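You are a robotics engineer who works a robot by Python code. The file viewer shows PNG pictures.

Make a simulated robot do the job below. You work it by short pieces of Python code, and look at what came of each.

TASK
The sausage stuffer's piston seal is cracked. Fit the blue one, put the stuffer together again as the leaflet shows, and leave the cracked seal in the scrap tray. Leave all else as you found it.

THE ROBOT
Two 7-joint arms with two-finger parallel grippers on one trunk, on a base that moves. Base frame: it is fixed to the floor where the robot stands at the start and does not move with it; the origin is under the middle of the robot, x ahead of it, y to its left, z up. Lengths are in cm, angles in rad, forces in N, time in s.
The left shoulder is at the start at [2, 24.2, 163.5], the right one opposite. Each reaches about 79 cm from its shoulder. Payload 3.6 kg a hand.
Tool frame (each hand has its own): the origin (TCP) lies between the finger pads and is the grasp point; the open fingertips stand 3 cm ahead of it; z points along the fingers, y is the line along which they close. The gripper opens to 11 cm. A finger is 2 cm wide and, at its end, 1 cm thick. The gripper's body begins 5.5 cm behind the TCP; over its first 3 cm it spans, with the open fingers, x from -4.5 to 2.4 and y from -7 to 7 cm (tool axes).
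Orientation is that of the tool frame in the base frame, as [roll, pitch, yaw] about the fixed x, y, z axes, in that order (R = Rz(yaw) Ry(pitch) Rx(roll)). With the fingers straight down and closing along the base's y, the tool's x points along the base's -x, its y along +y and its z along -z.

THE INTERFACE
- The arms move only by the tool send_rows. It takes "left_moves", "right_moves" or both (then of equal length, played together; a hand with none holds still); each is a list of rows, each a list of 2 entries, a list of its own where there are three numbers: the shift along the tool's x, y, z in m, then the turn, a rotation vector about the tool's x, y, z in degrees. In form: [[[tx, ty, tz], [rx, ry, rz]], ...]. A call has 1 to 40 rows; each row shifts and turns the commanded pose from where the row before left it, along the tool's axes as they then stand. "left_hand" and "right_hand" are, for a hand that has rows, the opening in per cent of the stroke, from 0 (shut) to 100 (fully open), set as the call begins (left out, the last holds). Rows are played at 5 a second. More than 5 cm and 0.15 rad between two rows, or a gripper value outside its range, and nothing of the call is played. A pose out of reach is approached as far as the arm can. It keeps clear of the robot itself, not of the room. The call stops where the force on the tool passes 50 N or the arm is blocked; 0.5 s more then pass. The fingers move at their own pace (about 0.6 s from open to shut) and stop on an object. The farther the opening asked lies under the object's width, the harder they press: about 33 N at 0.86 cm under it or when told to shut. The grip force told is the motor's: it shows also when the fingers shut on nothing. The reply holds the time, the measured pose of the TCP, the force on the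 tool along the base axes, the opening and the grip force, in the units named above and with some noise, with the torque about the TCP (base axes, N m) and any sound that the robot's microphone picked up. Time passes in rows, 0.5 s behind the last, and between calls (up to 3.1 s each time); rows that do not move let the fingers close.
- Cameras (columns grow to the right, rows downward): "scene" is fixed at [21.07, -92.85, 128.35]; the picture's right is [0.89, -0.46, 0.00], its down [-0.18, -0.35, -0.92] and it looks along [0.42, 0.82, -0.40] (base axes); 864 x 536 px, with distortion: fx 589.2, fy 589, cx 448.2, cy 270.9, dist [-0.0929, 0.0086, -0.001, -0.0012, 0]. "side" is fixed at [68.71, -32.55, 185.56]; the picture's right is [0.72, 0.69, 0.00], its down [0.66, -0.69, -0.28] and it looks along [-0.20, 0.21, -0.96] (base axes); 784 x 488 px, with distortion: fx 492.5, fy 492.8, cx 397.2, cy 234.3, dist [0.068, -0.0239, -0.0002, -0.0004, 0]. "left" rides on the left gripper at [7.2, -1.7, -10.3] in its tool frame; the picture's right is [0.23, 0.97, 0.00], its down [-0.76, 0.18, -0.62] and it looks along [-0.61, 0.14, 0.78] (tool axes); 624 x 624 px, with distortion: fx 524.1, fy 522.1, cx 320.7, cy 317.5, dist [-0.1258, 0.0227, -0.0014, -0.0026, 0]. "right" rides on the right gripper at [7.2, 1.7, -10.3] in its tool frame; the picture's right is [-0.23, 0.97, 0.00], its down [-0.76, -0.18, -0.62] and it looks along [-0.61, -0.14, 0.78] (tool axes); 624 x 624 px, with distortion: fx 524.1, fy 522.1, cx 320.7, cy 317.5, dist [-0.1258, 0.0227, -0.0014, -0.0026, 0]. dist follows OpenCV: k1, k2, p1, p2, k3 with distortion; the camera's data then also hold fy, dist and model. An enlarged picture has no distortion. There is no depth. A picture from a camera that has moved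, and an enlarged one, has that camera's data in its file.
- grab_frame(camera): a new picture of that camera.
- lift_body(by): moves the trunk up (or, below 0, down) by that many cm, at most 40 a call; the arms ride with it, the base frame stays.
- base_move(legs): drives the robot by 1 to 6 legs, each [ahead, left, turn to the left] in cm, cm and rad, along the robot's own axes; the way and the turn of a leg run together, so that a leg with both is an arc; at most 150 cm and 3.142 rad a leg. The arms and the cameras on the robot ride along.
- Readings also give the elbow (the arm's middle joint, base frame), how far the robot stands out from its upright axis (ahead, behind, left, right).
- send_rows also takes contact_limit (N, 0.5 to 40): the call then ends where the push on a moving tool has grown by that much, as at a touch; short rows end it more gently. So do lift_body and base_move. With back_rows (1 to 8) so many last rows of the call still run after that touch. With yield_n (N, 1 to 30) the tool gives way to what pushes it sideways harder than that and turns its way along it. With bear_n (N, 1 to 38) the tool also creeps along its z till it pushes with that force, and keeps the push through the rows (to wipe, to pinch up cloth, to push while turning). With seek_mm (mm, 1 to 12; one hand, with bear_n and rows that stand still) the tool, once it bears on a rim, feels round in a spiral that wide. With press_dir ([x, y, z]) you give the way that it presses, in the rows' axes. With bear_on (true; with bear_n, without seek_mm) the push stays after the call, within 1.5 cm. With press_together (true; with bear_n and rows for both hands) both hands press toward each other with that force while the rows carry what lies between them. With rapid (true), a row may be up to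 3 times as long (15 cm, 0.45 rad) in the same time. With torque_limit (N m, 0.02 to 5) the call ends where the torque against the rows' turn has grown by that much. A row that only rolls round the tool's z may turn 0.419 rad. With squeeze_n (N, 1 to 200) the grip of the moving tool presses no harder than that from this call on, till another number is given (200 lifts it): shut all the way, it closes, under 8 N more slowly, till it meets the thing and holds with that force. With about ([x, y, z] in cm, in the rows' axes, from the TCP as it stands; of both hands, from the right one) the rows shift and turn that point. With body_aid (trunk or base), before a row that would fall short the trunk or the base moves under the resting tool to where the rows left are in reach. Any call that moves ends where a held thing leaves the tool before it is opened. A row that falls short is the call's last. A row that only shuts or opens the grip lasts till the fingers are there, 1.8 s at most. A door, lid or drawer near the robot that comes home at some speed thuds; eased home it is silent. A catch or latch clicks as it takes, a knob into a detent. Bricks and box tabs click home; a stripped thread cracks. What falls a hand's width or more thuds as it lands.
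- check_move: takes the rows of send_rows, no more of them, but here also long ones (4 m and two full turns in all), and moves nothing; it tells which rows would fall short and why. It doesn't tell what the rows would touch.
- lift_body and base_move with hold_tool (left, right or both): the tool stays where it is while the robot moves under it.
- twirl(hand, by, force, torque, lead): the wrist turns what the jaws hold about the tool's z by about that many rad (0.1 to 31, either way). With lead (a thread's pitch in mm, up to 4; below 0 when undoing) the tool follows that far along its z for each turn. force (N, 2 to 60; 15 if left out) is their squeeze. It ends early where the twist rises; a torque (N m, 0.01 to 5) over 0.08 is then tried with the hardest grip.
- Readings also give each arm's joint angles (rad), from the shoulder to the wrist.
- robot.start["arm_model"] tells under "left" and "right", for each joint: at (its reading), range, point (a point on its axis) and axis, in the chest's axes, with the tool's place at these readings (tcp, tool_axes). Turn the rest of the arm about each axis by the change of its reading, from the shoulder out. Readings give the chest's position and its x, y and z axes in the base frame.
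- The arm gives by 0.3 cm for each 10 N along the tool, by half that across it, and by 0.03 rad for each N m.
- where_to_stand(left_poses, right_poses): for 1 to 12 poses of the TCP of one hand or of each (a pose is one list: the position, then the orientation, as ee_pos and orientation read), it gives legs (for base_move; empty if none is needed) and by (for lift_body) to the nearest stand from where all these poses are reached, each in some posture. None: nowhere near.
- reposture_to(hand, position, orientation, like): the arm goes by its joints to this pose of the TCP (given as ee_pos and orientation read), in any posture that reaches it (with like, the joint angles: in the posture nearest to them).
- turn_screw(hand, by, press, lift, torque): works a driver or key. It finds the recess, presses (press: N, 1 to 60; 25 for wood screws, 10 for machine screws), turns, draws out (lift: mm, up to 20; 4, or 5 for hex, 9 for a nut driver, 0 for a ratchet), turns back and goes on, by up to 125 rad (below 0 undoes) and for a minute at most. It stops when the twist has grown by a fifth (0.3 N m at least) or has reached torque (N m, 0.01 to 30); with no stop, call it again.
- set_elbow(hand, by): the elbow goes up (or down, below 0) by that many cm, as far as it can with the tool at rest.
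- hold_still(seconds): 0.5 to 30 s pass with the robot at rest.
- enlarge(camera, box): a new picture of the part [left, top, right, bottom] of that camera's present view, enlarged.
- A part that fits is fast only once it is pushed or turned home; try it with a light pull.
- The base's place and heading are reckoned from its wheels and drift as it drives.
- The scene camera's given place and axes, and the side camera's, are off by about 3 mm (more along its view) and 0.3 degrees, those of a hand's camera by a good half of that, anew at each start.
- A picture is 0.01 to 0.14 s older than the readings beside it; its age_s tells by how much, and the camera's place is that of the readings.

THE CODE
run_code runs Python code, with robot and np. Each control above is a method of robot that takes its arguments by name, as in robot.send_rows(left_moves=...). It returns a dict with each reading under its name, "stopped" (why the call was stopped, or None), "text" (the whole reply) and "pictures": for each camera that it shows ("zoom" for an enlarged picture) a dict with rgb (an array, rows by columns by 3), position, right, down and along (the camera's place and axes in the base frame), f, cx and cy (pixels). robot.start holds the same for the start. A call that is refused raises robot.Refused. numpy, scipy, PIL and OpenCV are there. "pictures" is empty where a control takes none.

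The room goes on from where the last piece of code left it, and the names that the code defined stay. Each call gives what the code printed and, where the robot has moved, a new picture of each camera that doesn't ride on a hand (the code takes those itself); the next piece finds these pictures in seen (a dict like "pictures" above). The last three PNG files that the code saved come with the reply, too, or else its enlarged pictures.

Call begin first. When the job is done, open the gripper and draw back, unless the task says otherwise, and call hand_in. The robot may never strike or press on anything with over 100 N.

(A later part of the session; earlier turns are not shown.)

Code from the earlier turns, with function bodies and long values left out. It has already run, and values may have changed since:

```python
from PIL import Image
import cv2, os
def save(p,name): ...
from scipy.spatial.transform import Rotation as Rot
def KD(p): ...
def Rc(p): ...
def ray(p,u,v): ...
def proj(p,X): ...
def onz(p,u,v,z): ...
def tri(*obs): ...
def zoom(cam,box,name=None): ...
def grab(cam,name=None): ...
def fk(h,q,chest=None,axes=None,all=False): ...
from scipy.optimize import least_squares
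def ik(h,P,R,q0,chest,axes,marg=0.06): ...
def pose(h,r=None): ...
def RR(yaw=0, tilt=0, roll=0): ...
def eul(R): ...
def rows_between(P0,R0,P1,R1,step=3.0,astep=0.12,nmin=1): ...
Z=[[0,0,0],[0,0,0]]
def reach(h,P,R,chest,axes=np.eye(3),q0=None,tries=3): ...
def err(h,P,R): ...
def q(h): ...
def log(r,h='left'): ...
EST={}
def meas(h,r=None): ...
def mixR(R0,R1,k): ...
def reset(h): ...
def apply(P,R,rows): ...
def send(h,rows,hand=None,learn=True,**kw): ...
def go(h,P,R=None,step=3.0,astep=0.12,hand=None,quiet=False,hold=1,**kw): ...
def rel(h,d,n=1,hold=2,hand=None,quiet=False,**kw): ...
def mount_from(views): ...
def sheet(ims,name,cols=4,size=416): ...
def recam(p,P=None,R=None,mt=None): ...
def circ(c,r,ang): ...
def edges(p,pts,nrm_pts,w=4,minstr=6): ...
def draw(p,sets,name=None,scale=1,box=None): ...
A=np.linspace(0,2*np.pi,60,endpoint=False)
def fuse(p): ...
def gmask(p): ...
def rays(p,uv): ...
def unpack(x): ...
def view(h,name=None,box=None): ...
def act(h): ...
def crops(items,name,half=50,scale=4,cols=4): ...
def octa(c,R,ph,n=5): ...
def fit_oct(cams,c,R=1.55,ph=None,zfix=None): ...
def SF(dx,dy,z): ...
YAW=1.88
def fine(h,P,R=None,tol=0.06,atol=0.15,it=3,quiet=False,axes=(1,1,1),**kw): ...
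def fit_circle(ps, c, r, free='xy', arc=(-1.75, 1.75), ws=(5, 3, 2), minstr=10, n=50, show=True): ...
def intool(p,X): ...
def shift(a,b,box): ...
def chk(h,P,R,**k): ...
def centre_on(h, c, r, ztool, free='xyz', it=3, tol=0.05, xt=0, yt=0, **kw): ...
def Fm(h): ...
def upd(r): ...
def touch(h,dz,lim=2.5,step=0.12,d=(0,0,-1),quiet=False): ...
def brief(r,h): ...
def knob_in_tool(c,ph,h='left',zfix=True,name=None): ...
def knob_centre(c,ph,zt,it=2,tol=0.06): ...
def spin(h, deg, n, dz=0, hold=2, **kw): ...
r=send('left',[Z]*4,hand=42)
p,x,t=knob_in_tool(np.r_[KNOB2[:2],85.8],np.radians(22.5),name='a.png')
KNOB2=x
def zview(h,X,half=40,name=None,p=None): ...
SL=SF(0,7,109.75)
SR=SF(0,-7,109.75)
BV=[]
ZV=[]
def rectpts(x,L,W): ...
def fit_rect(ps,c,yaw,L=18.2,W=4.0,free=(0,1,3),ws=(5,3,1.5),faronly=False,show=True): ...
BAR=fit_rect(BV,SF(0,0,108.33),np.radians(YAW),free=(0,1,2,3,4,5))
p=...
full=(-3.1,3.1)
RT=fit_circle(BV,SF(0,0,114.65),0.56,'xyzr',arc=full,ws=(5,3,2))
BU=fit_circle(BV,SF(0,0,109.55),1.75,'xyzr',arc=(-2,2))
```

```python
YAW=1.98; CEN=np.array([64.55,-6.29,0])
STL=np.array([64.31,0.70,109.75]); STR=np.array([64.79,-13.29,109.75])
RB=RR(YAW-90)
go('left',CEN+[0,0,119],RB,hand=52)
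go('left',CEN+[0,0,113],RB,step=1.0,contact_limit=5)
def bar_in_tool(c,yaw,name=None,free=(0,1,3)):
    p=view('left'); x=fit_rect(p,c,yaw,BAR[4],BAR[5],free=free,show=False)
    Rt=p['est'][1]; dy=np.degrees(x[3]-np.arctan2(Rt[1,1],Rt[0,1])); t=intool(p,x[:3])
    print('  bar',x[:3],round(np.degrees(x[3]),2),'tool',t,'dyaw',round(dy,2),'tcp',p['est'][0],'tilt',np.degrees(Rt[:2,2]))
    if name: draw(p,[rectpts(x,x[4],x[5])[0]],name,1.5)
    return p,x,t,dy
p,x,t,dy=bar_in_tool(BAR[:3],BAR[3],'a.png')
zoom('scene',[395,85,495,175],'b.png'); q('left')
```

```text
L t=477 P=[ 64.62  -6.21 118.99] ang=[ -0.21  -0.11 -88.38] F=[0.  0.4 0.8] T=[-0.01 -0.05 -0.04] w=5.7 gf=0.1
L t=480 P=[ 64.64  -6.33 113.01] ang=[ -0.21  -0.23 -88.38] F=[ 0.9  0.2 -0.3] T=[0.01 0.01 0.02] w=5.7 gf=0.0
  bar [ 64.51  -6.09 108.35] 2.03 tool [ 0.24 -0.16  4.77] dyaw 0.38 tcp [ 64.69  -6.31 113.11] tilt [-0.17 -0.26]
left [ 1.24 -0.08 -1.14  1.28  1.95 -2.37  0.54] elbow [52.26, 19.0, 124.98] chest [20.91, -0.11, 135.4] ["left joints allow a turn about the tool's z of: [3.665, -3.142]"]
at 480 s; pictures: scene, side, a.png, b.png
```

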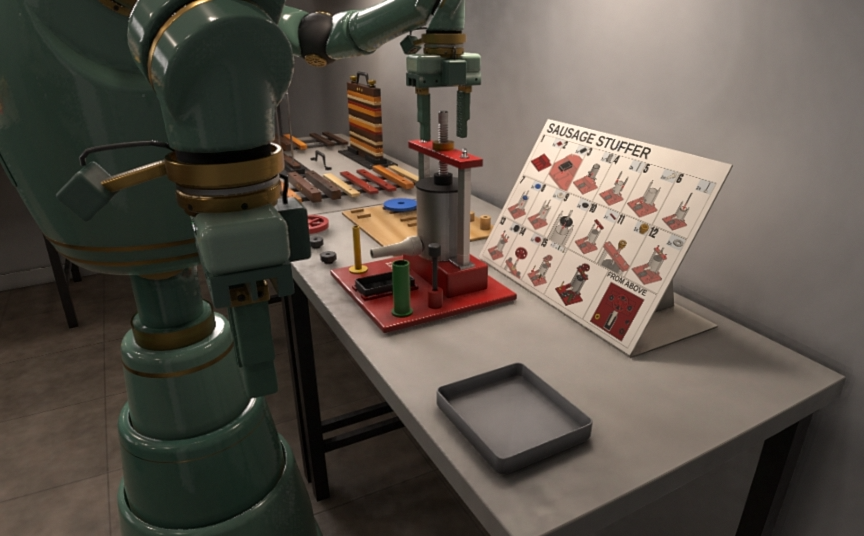

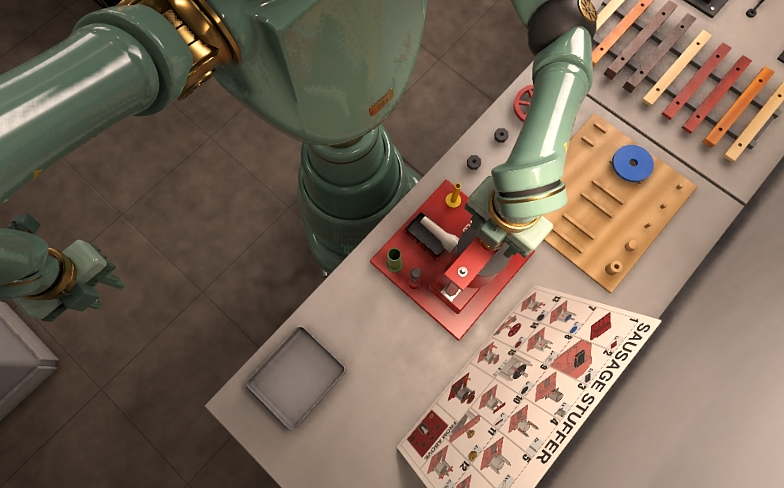

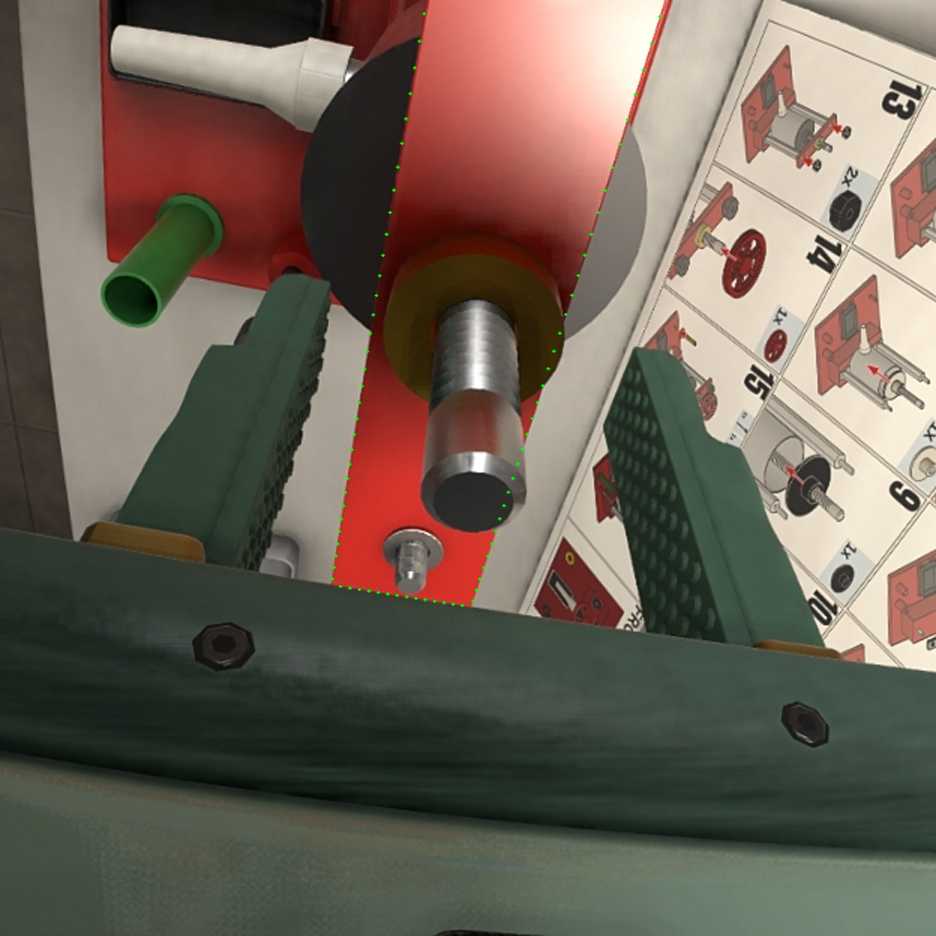

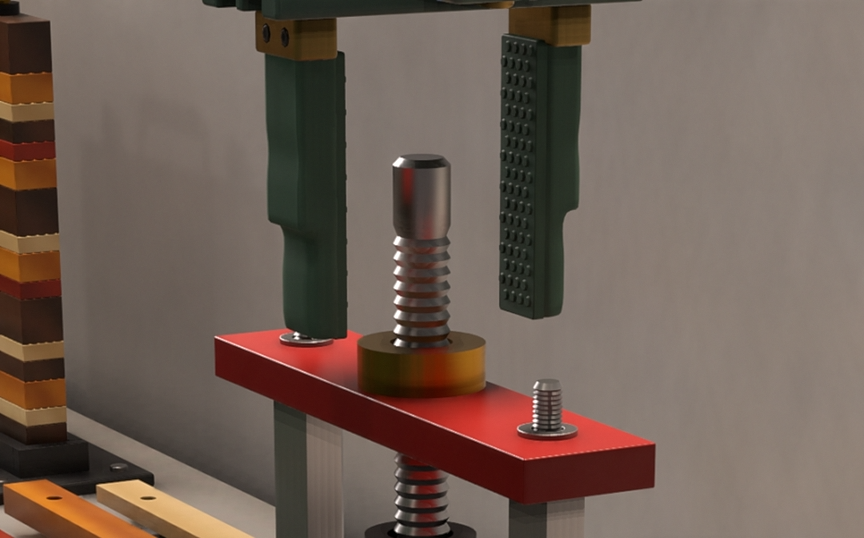

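```python
def nudge(h,d=(0,0,0),rv=(0,0,0),n=1,hold=2,quiet=True,**kw):
    E=EST[h]; rows=rows_between(E['P'],E['R'],E['P']+np.array(d,float),Rot.from_rotvec(np.radians(rv)).as_matrix()@E['R'],nmin=n)
    r=send(h,rows+[Z]*hold,learn=False,**kw)
    if not quiet or r['stopped']: brief(r,h)
    return r
def angerr(p,R): return np.degrees(Rot.from_matrix(R@p['est'][1].T).as_rotvec())
nudge('left',[-0.15,0.02,-2.7],angerr(p,RB),n=6,contact_limit=4)
for k in range(3):
    p,x,t,dy=bar_in_tool(BAR[:3],BAR[3],free=(0,3)); a=angerr(p,RB); a[2]=dy
    e=np.array([x[0]-p['est'][0][0],CEN[1]-p['est'][0][1],110.38-p['est'][0][2]]); print(e,a)
    if abs(e[0])<0.05 and np.abs(e).max()<0.13 and np.abs(a).max()<0.25: break
    if k<2: nudge('left',e*0.8,a*(np.abs(a)>0.15),contact_limit=4)
r=send('left',[Z]*6,hand=0,squeeze_n=10); brief(r,'left')
r=send('left',[Z]*4,hand=0,squeeze_n=200); brief(r,'left')
pBAR,x,t,dy=bar_in_tool(BAR[:3],BAR[3],'a.png',free=(0,3))
z0=zoom('scene',[400,105,495,170],'b.png')
```

```text
bar [ 64.55  -6.28 108.35] 2.18 tool [-0.11 -0.09  2.05] dyaw -0.03 tcp [ 64.63  -6.18 110.39] tilt [0.04 0.23]
[-0.09 -0.11 -0.01] [-0.23  0.04 -0.03]
  bar [ 64.59  -6.28 108.35] 2.05 tool [0.04 0.09 1.92] dyaw -0.2 tcp [ 64.5   -6.33 110.26] tilt [0.02 0.25]
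[0.09 0.04 0.12] [-0.25  0.02 -0.2 ]
  bar [ 64.44  -6.28 108.35] 2.07 tool [0.06 0.01 2.04] dyaw -0.07 tcp [ 64.43  -6.33 110.39] tilt [ 0.23 -0.46]
[ 0.01  0.04 -0.01] [ 0.46  0.23 -0.07]
L t=486 P=[ 64.56  -6.22 110.3 ] ang=[  0.09  -0.4  -87.81] F=[-0.54  0.47 -0.04] T=[ 0.    0.01 -0.01] w=4.0 gf=10.0
L t=487 P=[ 64.59  -6.25 110.3 ] ang=[  0.09  -0.4  -87.81] F=[-1.41  0.67  0.26] T=[-0.1  -0.01  0.03] w=3.98 gf=32.9
  bar [ 64.56  -6.28 108.35] 2.21 tool [ 0.05 -0.03  2.  ] dyaw 0.01 tcp [ 64.6   -6.32 110.34] tilt [ 0.11 -0.34]
at 487 s; pictures: scene, side, a.png, b.png
```

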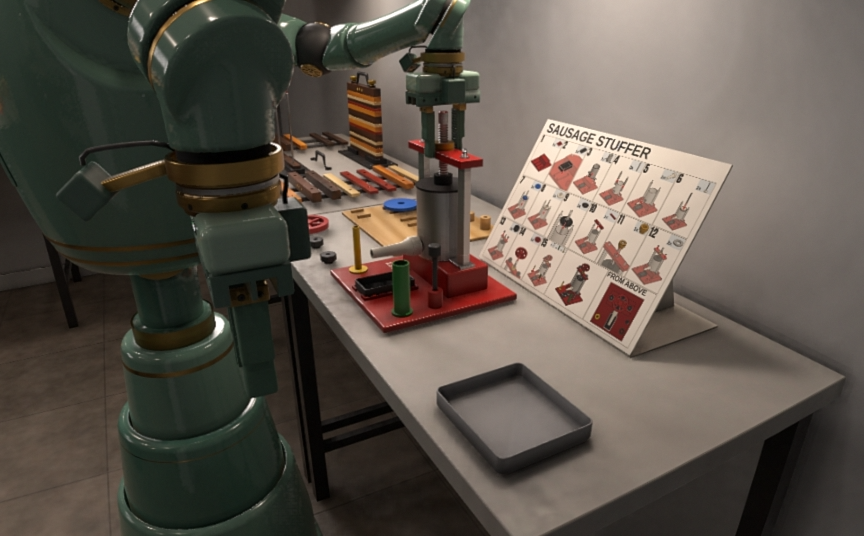

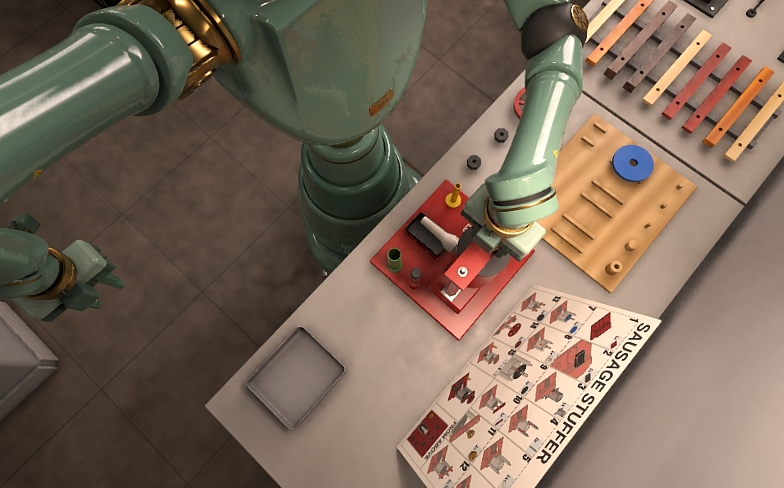

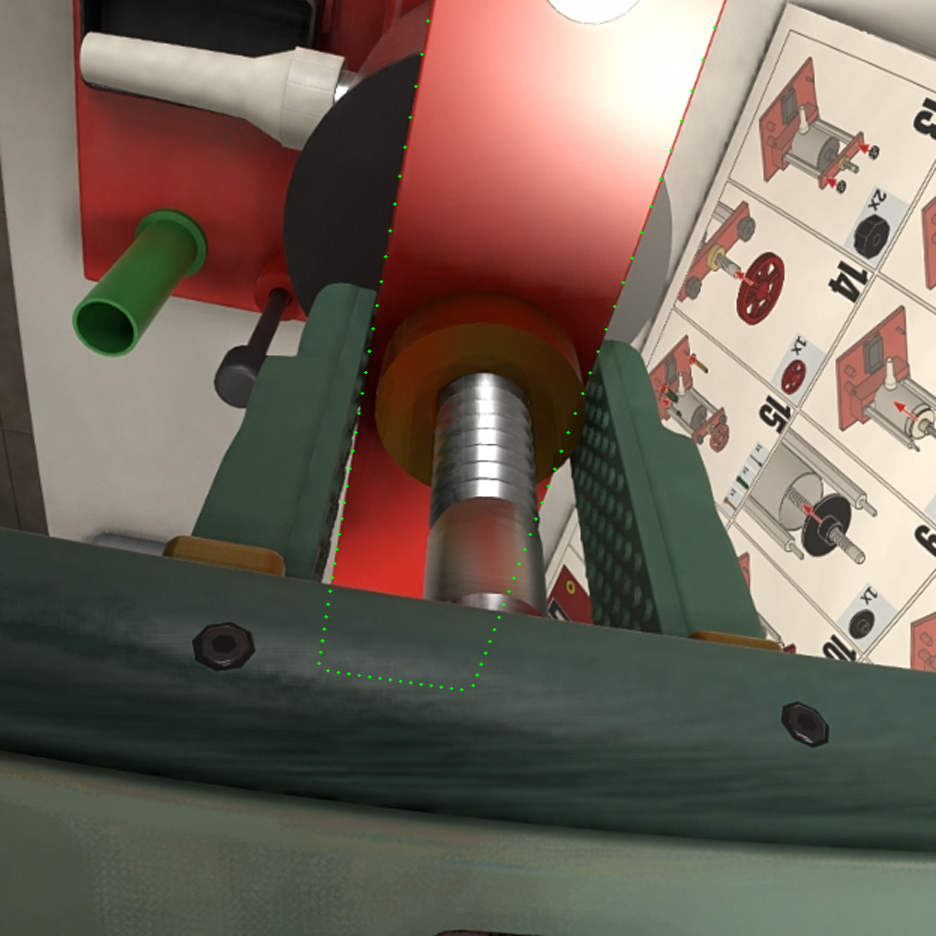

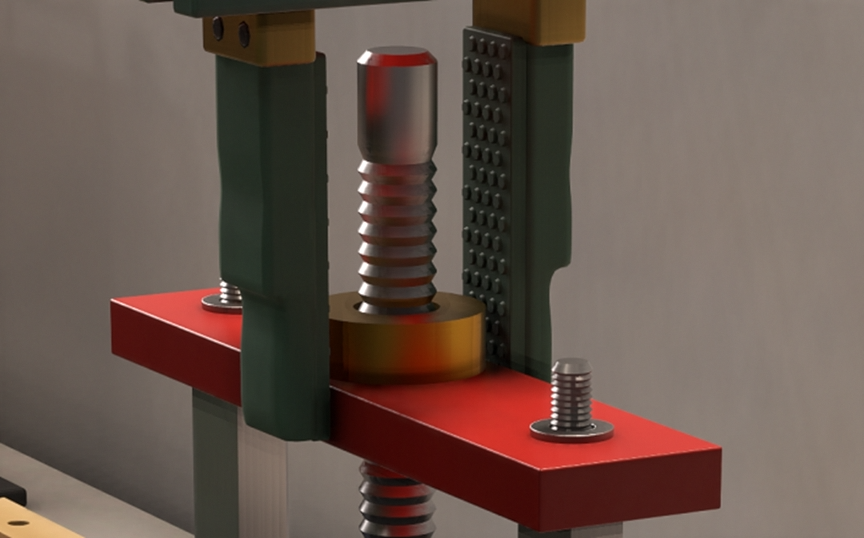

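```python
def zsheet(ims,name,cols=2,w=720):
    ims=[np.asarray(i['rgb'] if isinstance(i,dict) else i) for i in ims]
    hh=int(w*ims[0].shape[0]/ims[0].shape[1]); ims=[cv2.resize(i,(w,hh),interpolation=cv2.INTER_AREA) for i in ims]
    while len(ims)%cols: ims.append(np.zeros_like(ims[0]))
    Image.fromarray(np.vstack([np.hstack(ims[i:i+cols]) for i in range(0,len(ims),cols)])).save(name)
def slide(h,dz,n=4,lim=6,k=0.03,hold=3,quiet=False):
    F=Fm(h); c_=np.clip(F[:2]*k,-0.08,0.08)*(np.abs(F[:2])>0.8)
    return rel(h,[c_[0],c_[1],dz],n=n,hold=hold,contact_limit=lim,learn=False,quiet=quiet)
BARLOG=[];ims=[]
for dz in (0.4,0.4,0.5,0.5):
    r=slide('left',dz); ims.append(zoom('scene',[400,95,495,165])); BARLOG.append((view('left'),ims[-1]))
    if r['stopped']: break
zsheet(ims,'a.png')
```

```text
L t=488 P=[ 64.48  -6.47 110.46] ang=[  0.03  -0.4  -87.81] F=[-0.32  0.05 -4.06] T=[-0.01 -0.02 -0.04] w=3.98 gf=32.0
L t=490 P=[ 64.6   -6.3  111.22] ang=[  0.03  -0.4  -87.81] F=[ 0.33  0.17 -6.46] T=[-0.02 -0.02  0.03] w=3.98 gf=32.0
L t=492 P=[ 64.54  -6.38 111.62] ang=[  0.03  -0.4  -87.81] F=[ 0.42 -0.06 -6.84] T=[-0.01  0.02  0.01] w=3.98 gf=31.9
L t=493 P=[ 64.54  -6.38 112.09] ang=[  0.03  -0.4  -87.81] F=[ 0.12  0.2  -6.59] T=[0.02 0.01 0.03] w=3.98 gf=31.7
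at 493 s; pictures: scene, side, a.png
```

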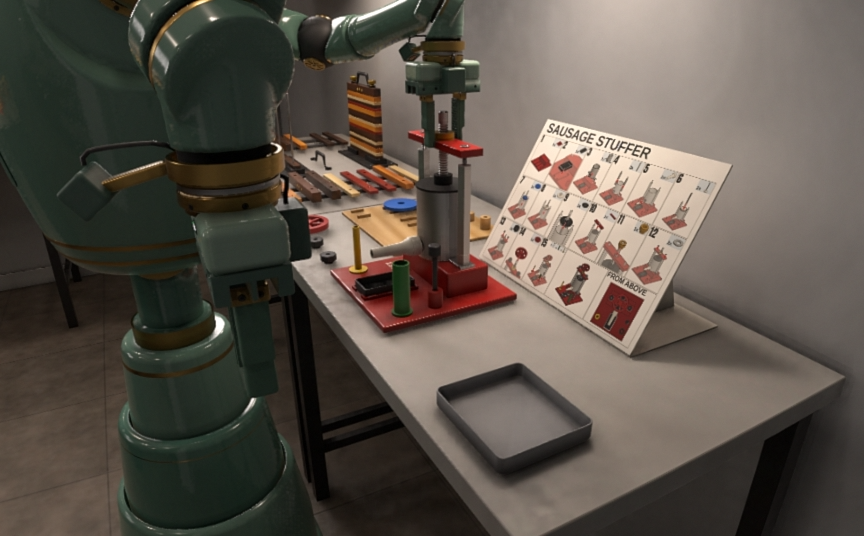

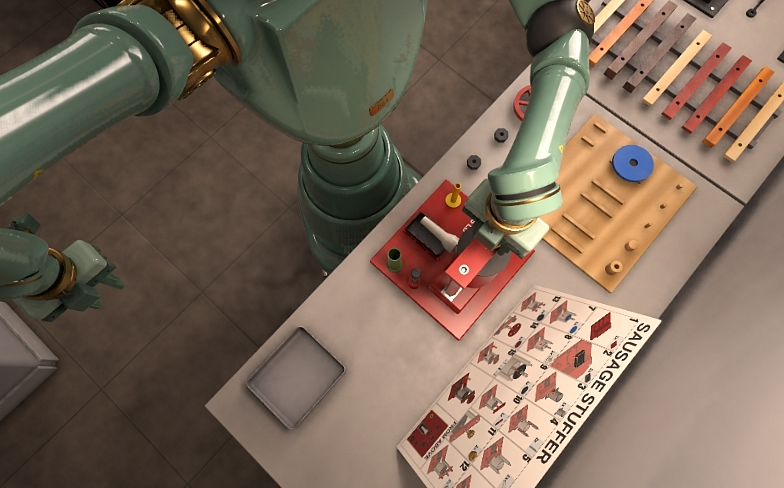

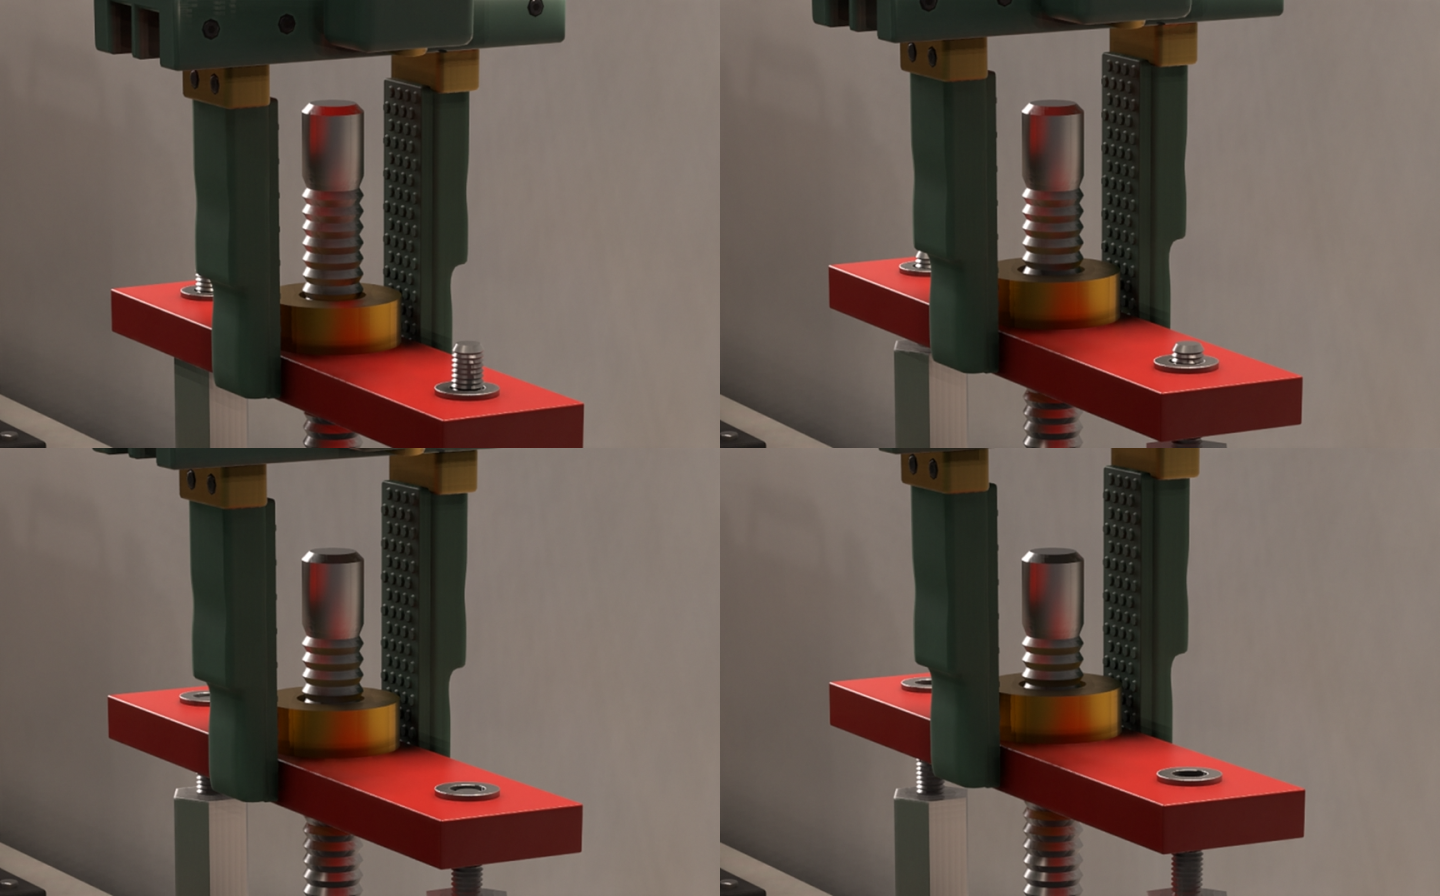

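```python
ims=[]
for dz in (0.6,0.6,1.2,1.2,1.2,1.0,1.2):
    r=slide('left',dz,n=int(dz/0.15)); ims.append(zoom('scene',[395,70,495,165])); BARLOG.append((view('left'),ims[-1])); print('   ',BARLOG[-1][0]['est'][0])
    if r['stopped']: break
zsheet([ims[1],ims[3],ims[-2],ims[-1]],'a.png'); save(BARLOG[-1][0],'b.png')
```

```text
L t=495 P=[ 64.54  -6.36 112.67] ang=[  0.03  -0.4  -87.81] F=[-0.24 -0.1  -6.73] T=[-0.02 -0.04 -0.01] w=3.98 gf=32.4
    [ 64.54  -6.36 112.73]
L t=496 P=[ 64.5   -6.31 113.38] ang=[  0.09  -0.4  -87.81] F=[ 0.61 -0.07 -6.39] T=[ 0.01 -0.02 -0.01] w=3.98 gf=32.0
    [ 64.43  -6.34 113.31]
L t=499 P=[ 64.45  -6.27 114.36] ang=[  0.21  -0.29 -87.81] F=[ 0.68  0.44 -6.42] T=[ 0.05 -0.04  0.04] w=3.98 gf=32.4
    [ 64.38  -6.33 114.35]
L t=501 P=[ 64.44  -6.32 115.59] ang=[ -0.03  -0.34 -87.87] F=[-0.18  0.05 -6.14] T=[ 0.02 -0.04  0.01] w=3.98 gf=32.2
    [ 64.46  -6.35 115.6 ]
L t=504 P=[ 64.52  -6.4  116.87] ang=[  0.03  -0.29 -87.75] F=[-0.02  0.64 -6.47] T=[ 0.03 -0.01  0.01] w=3.98 gf=32.2
    [ 64.51  -6.41 116.84]
L t=506 P=[ 64.5   -6.2  117.85] ang=[  0.03  -0.46 -87.81] F=[-0.16 -0.08 -6.19] T=[-0.02 -0.01  0.02] w=3.98 gf=32.3
    [ 64.47  -6.24 117.86]
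L t=508 P=[ 64.57  -6.36 119.04] ang=[  0.03  -0.46 -87.81] F=[ 0.2  -0.11 -6.29] T=[0.   0.01 0.04] w=3.98 gf=32.6
    [ 64.53  -6.35 119.  ]
at 508 s; pictures: scene, side, a.png, b.png
```

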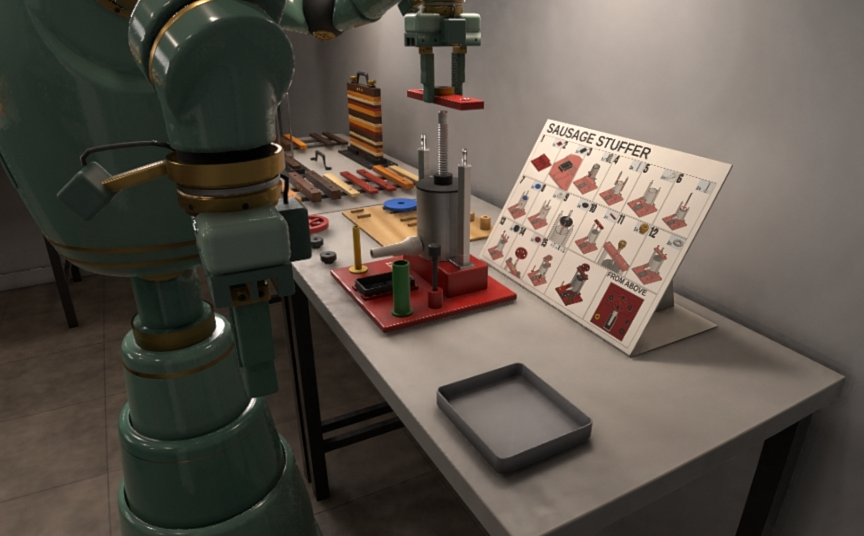

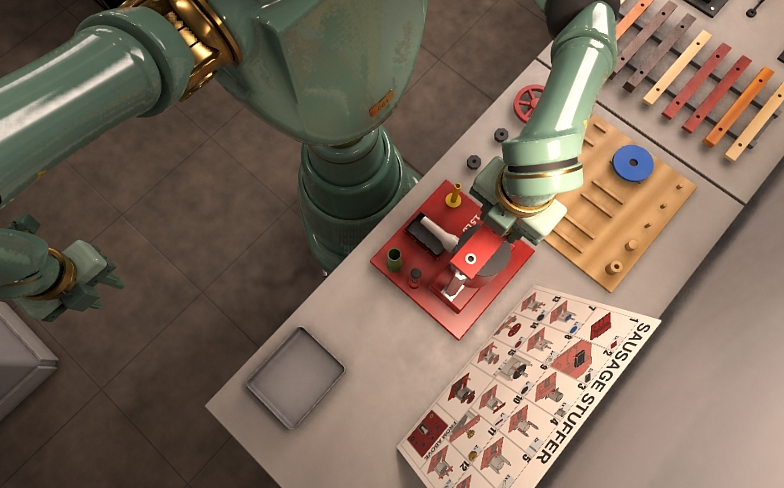

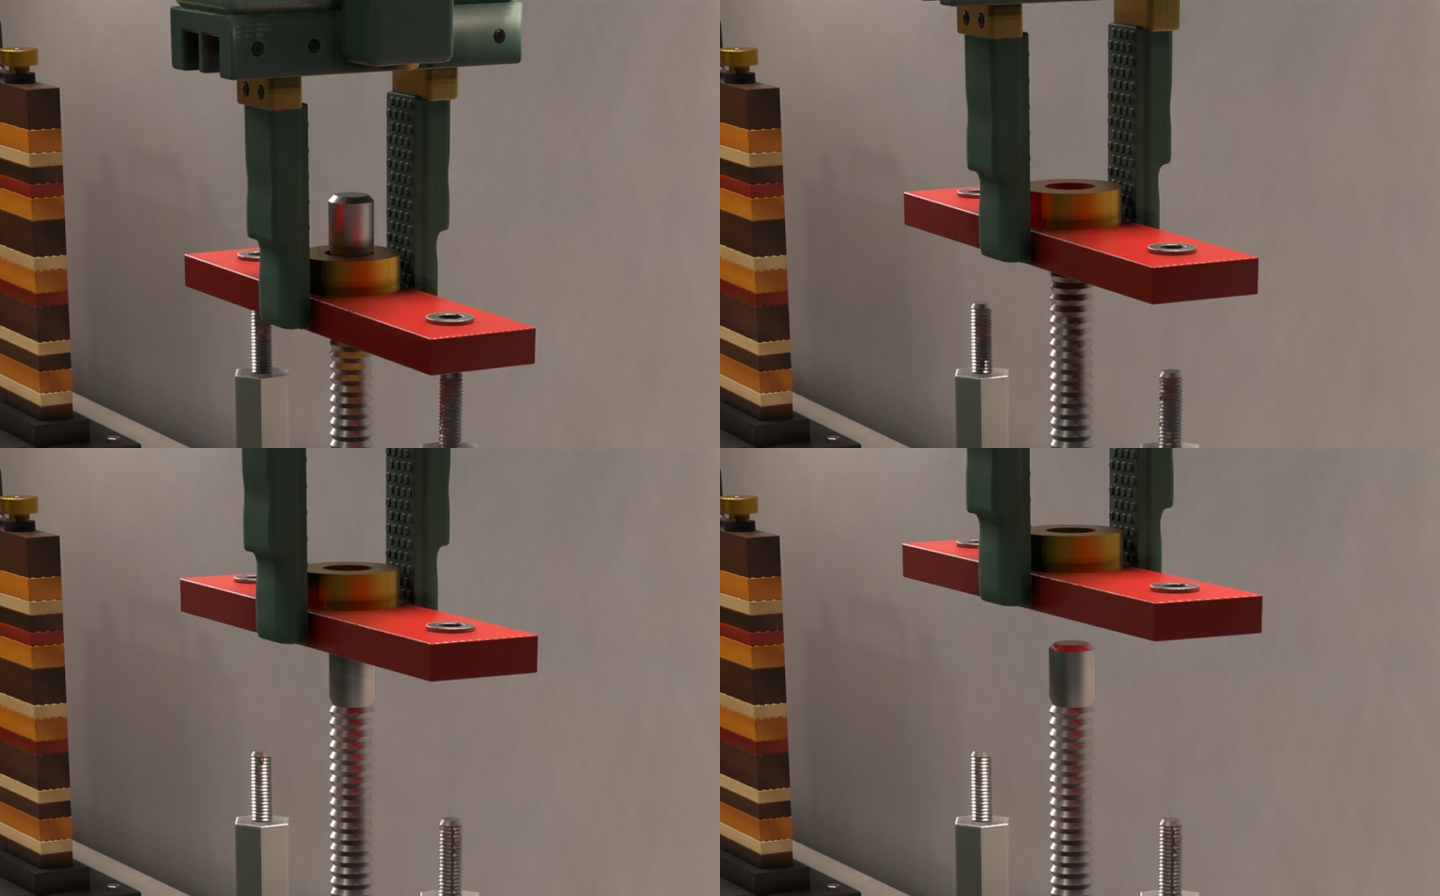

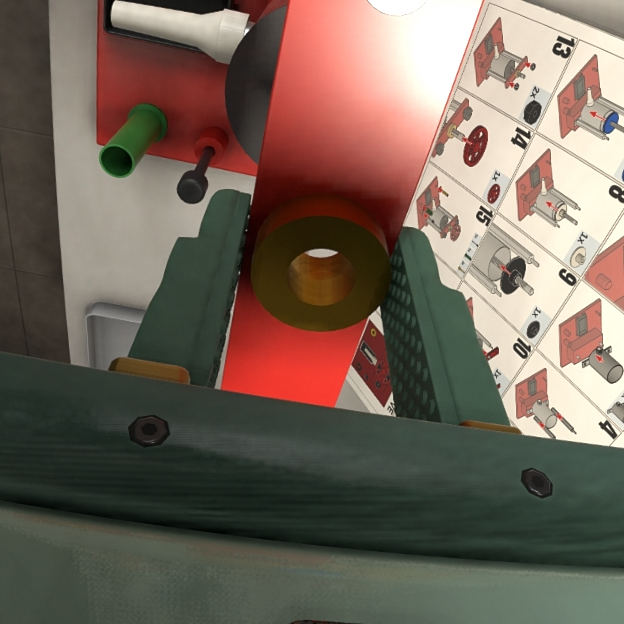

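```python
def smooth(h,P,R=None,vmax=1.5,amax=0.07,hold=2,hand=None,quiet=False,**kw):
    E=EST[h]; P0,R0=E['P'].copy(),E['R'].copy(); R=R0 if R is None else R; d=np.array(P,float)-P0; rv=Rot.from_matrix(R0.T@R).as_rotvec()
    n=int(min(40-hold,max(4,np.ceil(np.linalg.norm(d)/vmax*1.57),np.ceil(np.linalg.norm(rv)/amax*1.57))))
    s=(1-np.cos(np.linspace(0,np.pi,n+1)))/2; rows=[]
    for a,b in zip(s[:-1],s[1:]):
        Ra=R0@Rot.from_rotvec(rv*a).as_matrix(); rows.append([(Ra.T@d*(b-a)/100).tolist(),np.degrees(rv*(b-a)).tolist()])
    r=send(h,rows+[Z]*hold,hand,**kw)
    if not quiet or r['stopped']: brief(r,h)
    return r
pb0=view('left')
smooth('left',EST['left']['P']+[0,0,1.2])
smooth('left',[56.3,17.8,EST['left']['P'][2]]); q('left')
smooth('left',[56.3,17.8,104]); q('left')
pb1=view('left','a.png'); zoom('side',[470,90,580,200],'b.png')
```

```text
L t=509 P=[ 64.5   -6.3  120.23] ang=[  0.03  -0.46 -87.81] F=[-0.24  0.03 -6.06] T=[0.02 0.02 0.03] w=3.98 gf=32.2
L t=515 P=[ 56.37  18.   120.37] ang=[  0.03  -0.46 -87.81] F=[-0.1  -0.12 -6.69] T=[-0.04 -0.01 -0.02] w=3.98 gf=32.2
left [ 1.38  0.78 -1.16  2.13  2.45 -2.37  0.68] elbow [46.45, 44.28, 130.93] chest [20.83, -0.08, 135.3] ["left joints allow a turn about the tool's z of: [4.014, -3.142]"]
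L t=519 P=[ 56.32  17.69 103.97] ang=[  0.03  -0.46 -87.81] F=[-0.39 -0.55 -6.29] T=[-0.04  0.01 -0.01] w=3.98 gf=32.9
left [ 0.82  0.71 -1.04  2.05  1.83 -2.22  0.38] elbow [41.72, 42.51, 118.32] chest [20.96, -0.06, 135.35] ["left joints allow a turn about the tool's z of: [3.665, -2.618]"]
at 519 s; pictures: scene, side, a.png, b.png
```

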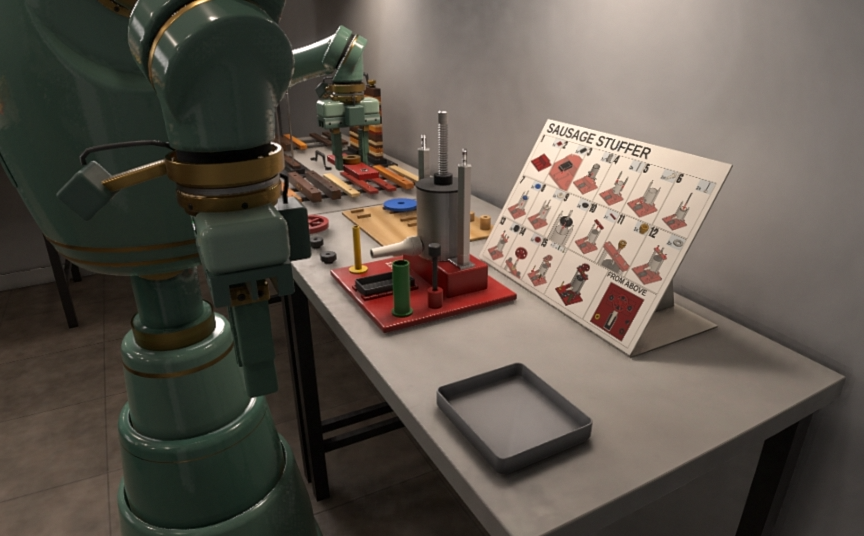

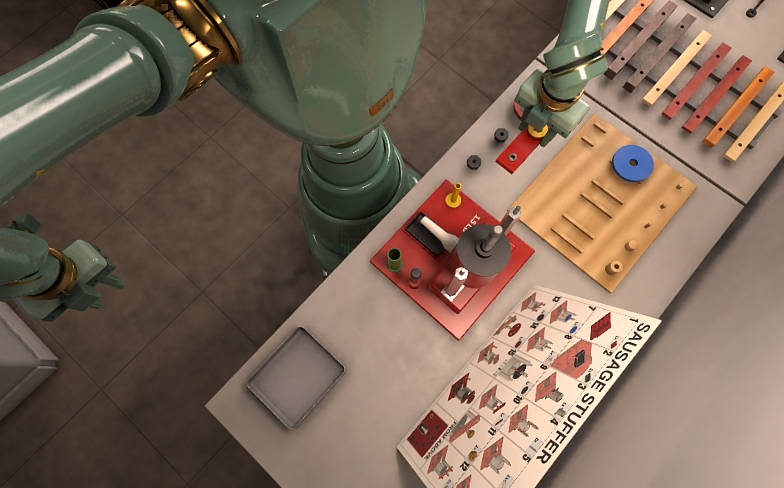

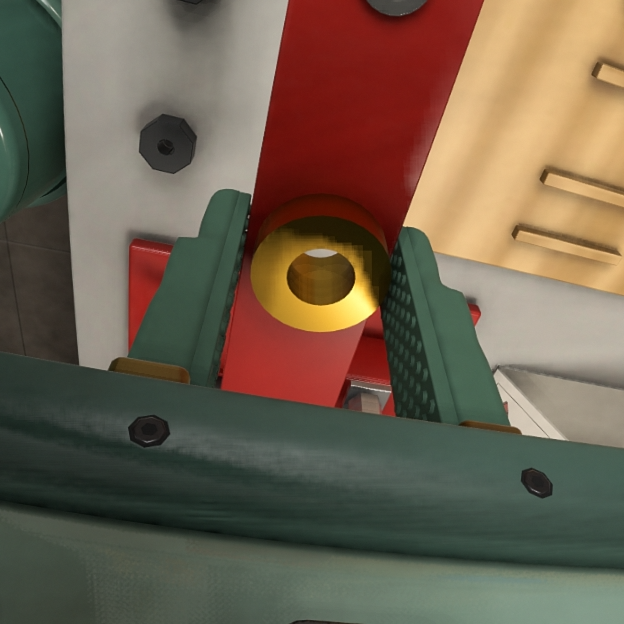

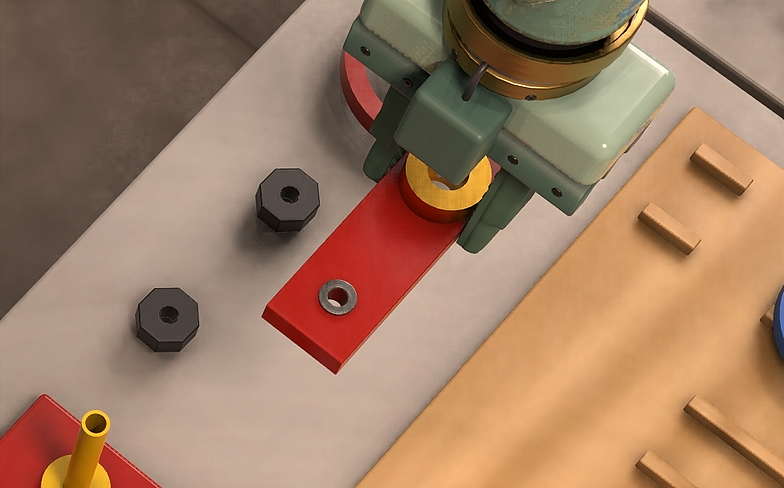

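```python
smooth('left',[56.3,17.8,88.4])
touch('left',1.8,lim=4,step=0.1)
for k in range(4):
    if Fm('left')[2]>-1: break
    rel('left',[0,0,-0.08],hold=3,learn=False)
pPUT=view('left'); print(pPUT['est'][0])
r=send('left',[Z]*4,hand=52); brief(r,'left')
rel('left',[0,0,3],n=4)
rel('left',[0,0,7],n=3)
p,x,t,dy=bar_in_tool(np.r_[pPUT['est'][0][:2],85.2],BAR[3],'a.png'); BAR_AT=x.copy()
zsheet([zview('left',np.r_[x[:2]+s*7*np.array([-np.sin(x[3]),np.cos(x[3])]),85.3],35,p=p) for s in(1,-1)],'b.png')
```

```text
L t=524 P=[56.5  17.81 88.43] ang=[  0.03  -0.46 -87.81] F=[ 0.43  0.01 -6.27] T=[0.   0.04 0.  ] w=3.98 gf=32.5
L t=527 P=[56.29 17.8  87.11] ang=[  0.09  -0.46 -87.81] F=[-1.2 -0.3 -3.5] T=[ 0.2  -0.07  0.09] w=3.98 gf=32.7 STOP stopped in row 15 (left hand): the force on the tool changed by as much as 
touch L t=528 P=[56.3  17.79 87.11] ang=[  0.09  -0.46 -87.81] F=[-0.37 -0.09 -4.94] T=[ 0.   -0.03  0.01] w=3.98 gf=31.6
L t=528 P=[56.31 17.79 87.11] ang=[  0.09  -0.46 -87.81] F=[-0.16  0.28 -5.38] T=[ 0.    0.01 -0.01] w=3.98 gf=32.4
L t=529 P=[56.33 17.78 87.11] ang=[  0.09  -0.57 -87.81] F=[-0.36 -0.01 -2.51] T=[-0.04 -0.08  0.01] w=3.98 gf=32.4
L t=530 P=[56.32 17.78 87.11] ang=[  0.09  -0.57 -87.81] F=[-0.97 -0.13 -1.75] T=[-0.08 -0.06  0.02] w=3.98 gf=32.2
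L t=531 P=[56.33 17.77 87.11] ang=[  0.09  -0.57 -87.81] F=[-0.36  0.75  0.33] T=[-0.23 -0.12  0.04] w=3.98 gf=32.1
[56.46 17.79 87.13]
L t=533 P=[56.52 17.79 86.97] ang=[  0.03  -0.46 -87.81] F=[ 0.25 -0.04 -0.82] T=[ 0.   -0.03  0.  ] w=5.68 gf=0.0
L t=534 P=[56.32 17.82 89.87] ang=[  0.09  -0.46 -87.81] F=[-0.41 -0.19  0.21] T=[-0.03 -0.01  0.  ] w=5.68 gf=0.0
L t=535 P=[56.58 18.08 96.73] ang=[  0.03  -0.46 -87.81] F=[-0.3  -0.02  0.36] T=[-0.03  0.    0.01] w=5.68 gf=0.1
  bar [56.45 17.87 85.2 ] 2.01 tool [-0.03 -0.16 11.55] dyaw -0.17 tcp [56.6  18.   96.75] tilt [ 0.04 -0.44]
at 535 s; pictures: scene, side, a.png, b.png
```

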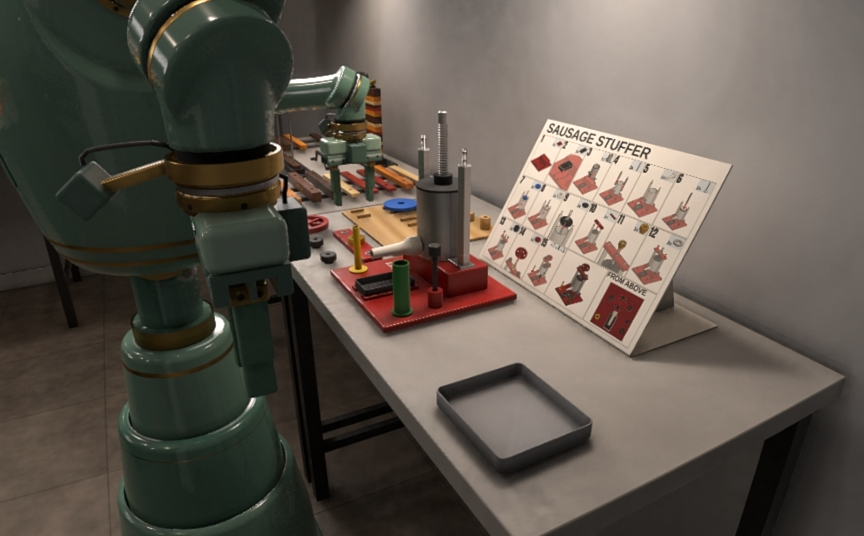

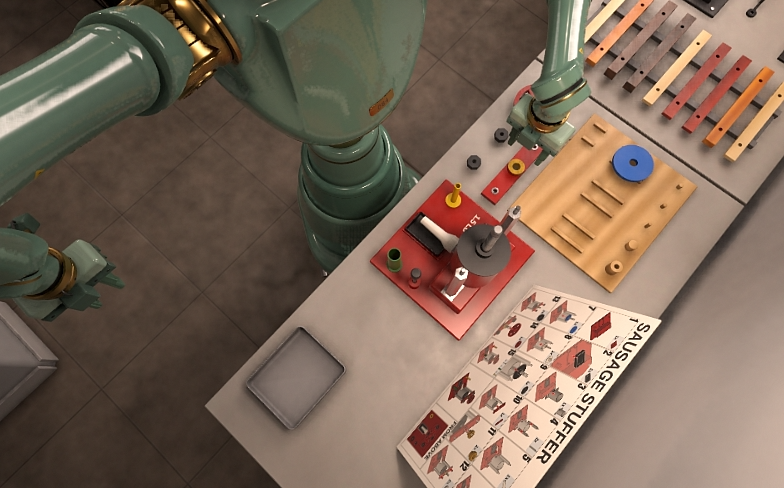

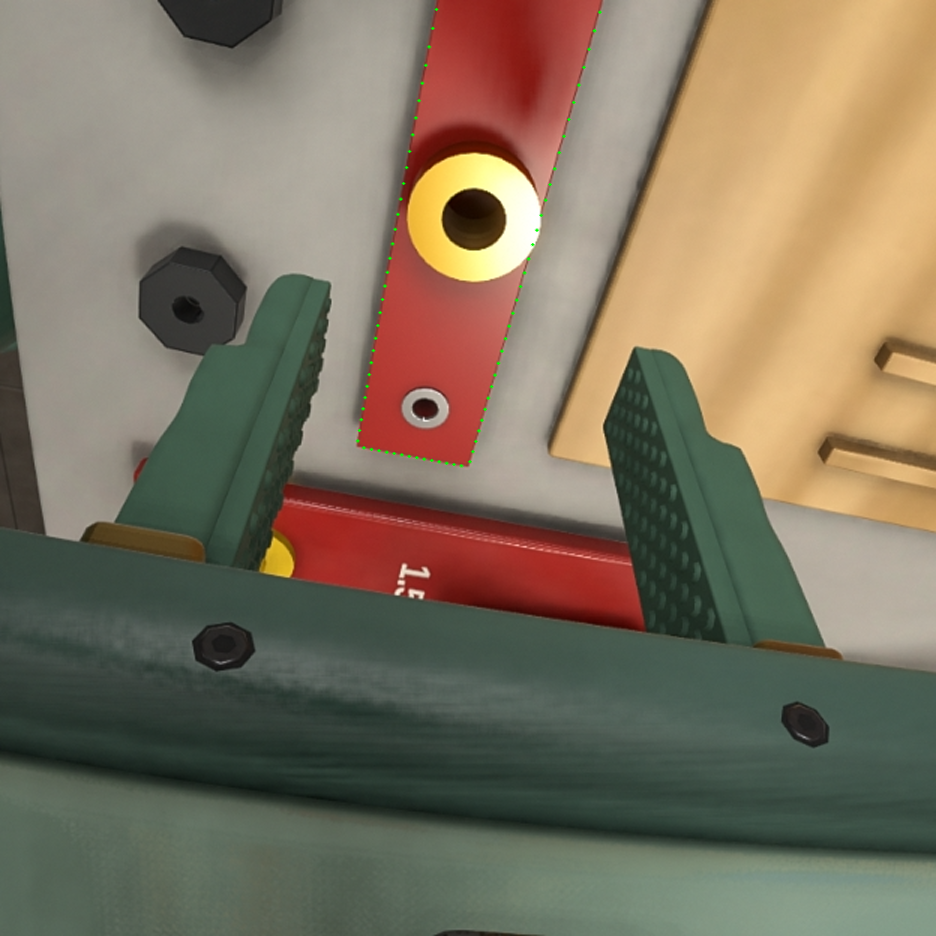

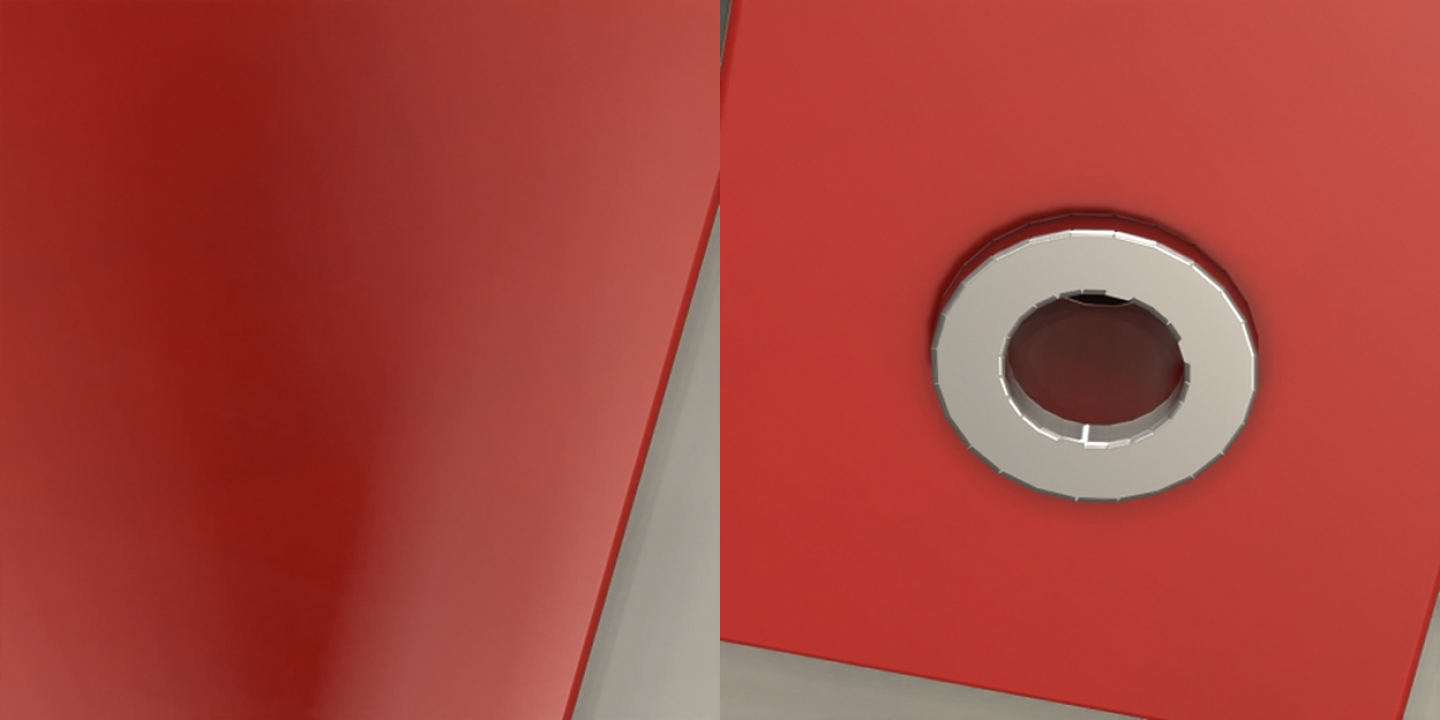

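```python
SV=[]
go('left',[60,24,101],RR(-45),quiet=True,hand=100)
for P,R in [([72,35,96],RR(0)),([71,35,94],RR(-45,15)),([69,35,93],RR(0,40))]:
    go('left',P,R); SV.append(view('left'))
q('left')
BLUE=fit_circle(SV,[74.2,35.5,86.4],4.2,'xyzr',arc=(-1.8,1.8),ws=(14,8,4,2))
BH=fit_circle(SV,BLUE[:3],0.9,'xyr',arc=full,ws=(5,3,2))
sheet([draw(p,[circ(BLUE[:3],BLUE[3],A),circ(BH[:3],BH[3],A[::3]),circ(BLUE[:3]-[0,0,0.8],BLUE[3],A)]) for p in SV],'a.png',3,600)
```

```text
L t=539 P=[72.   34.91 95.89] ang=[ 0.15  0.11 -0.44] F=[-0.8 -1.2  0.3] T=[ 0.02 -0.01  0.02] w=10.98 gf=0.2
L t=541 P=[71.04 34.78 94.11] ang=[ -0.03 -14.95 -45.24] F=[-0.1  0.3  0.4] T=[0.01 0.02 0.01] w=10.98 gf=0.0
L t=543 P=[68.96 34.85 93.07] ang=[ -0.15 -39.99  -0.09] F=[0.8 0.5 0. ] T=[-0.01  0.01  0.06] w=10.98 gf=0.1
left [ 0.21  0.73 -0.45  1.65  0.67 -1.01  0.79] elbow [29.7, 44.3, 111.91] chest [20.82, -0.0, 135.32] ["left joints allow a turn about the tool's z of: [5.236, -2.967]"]
circle [74.28 35.98 86.28  4.23] inl 90 / 119
circle [74.28 35.98 86.28  0.89] inl 103 / 118
at 543 s; pictures: scene, side, a.png
```

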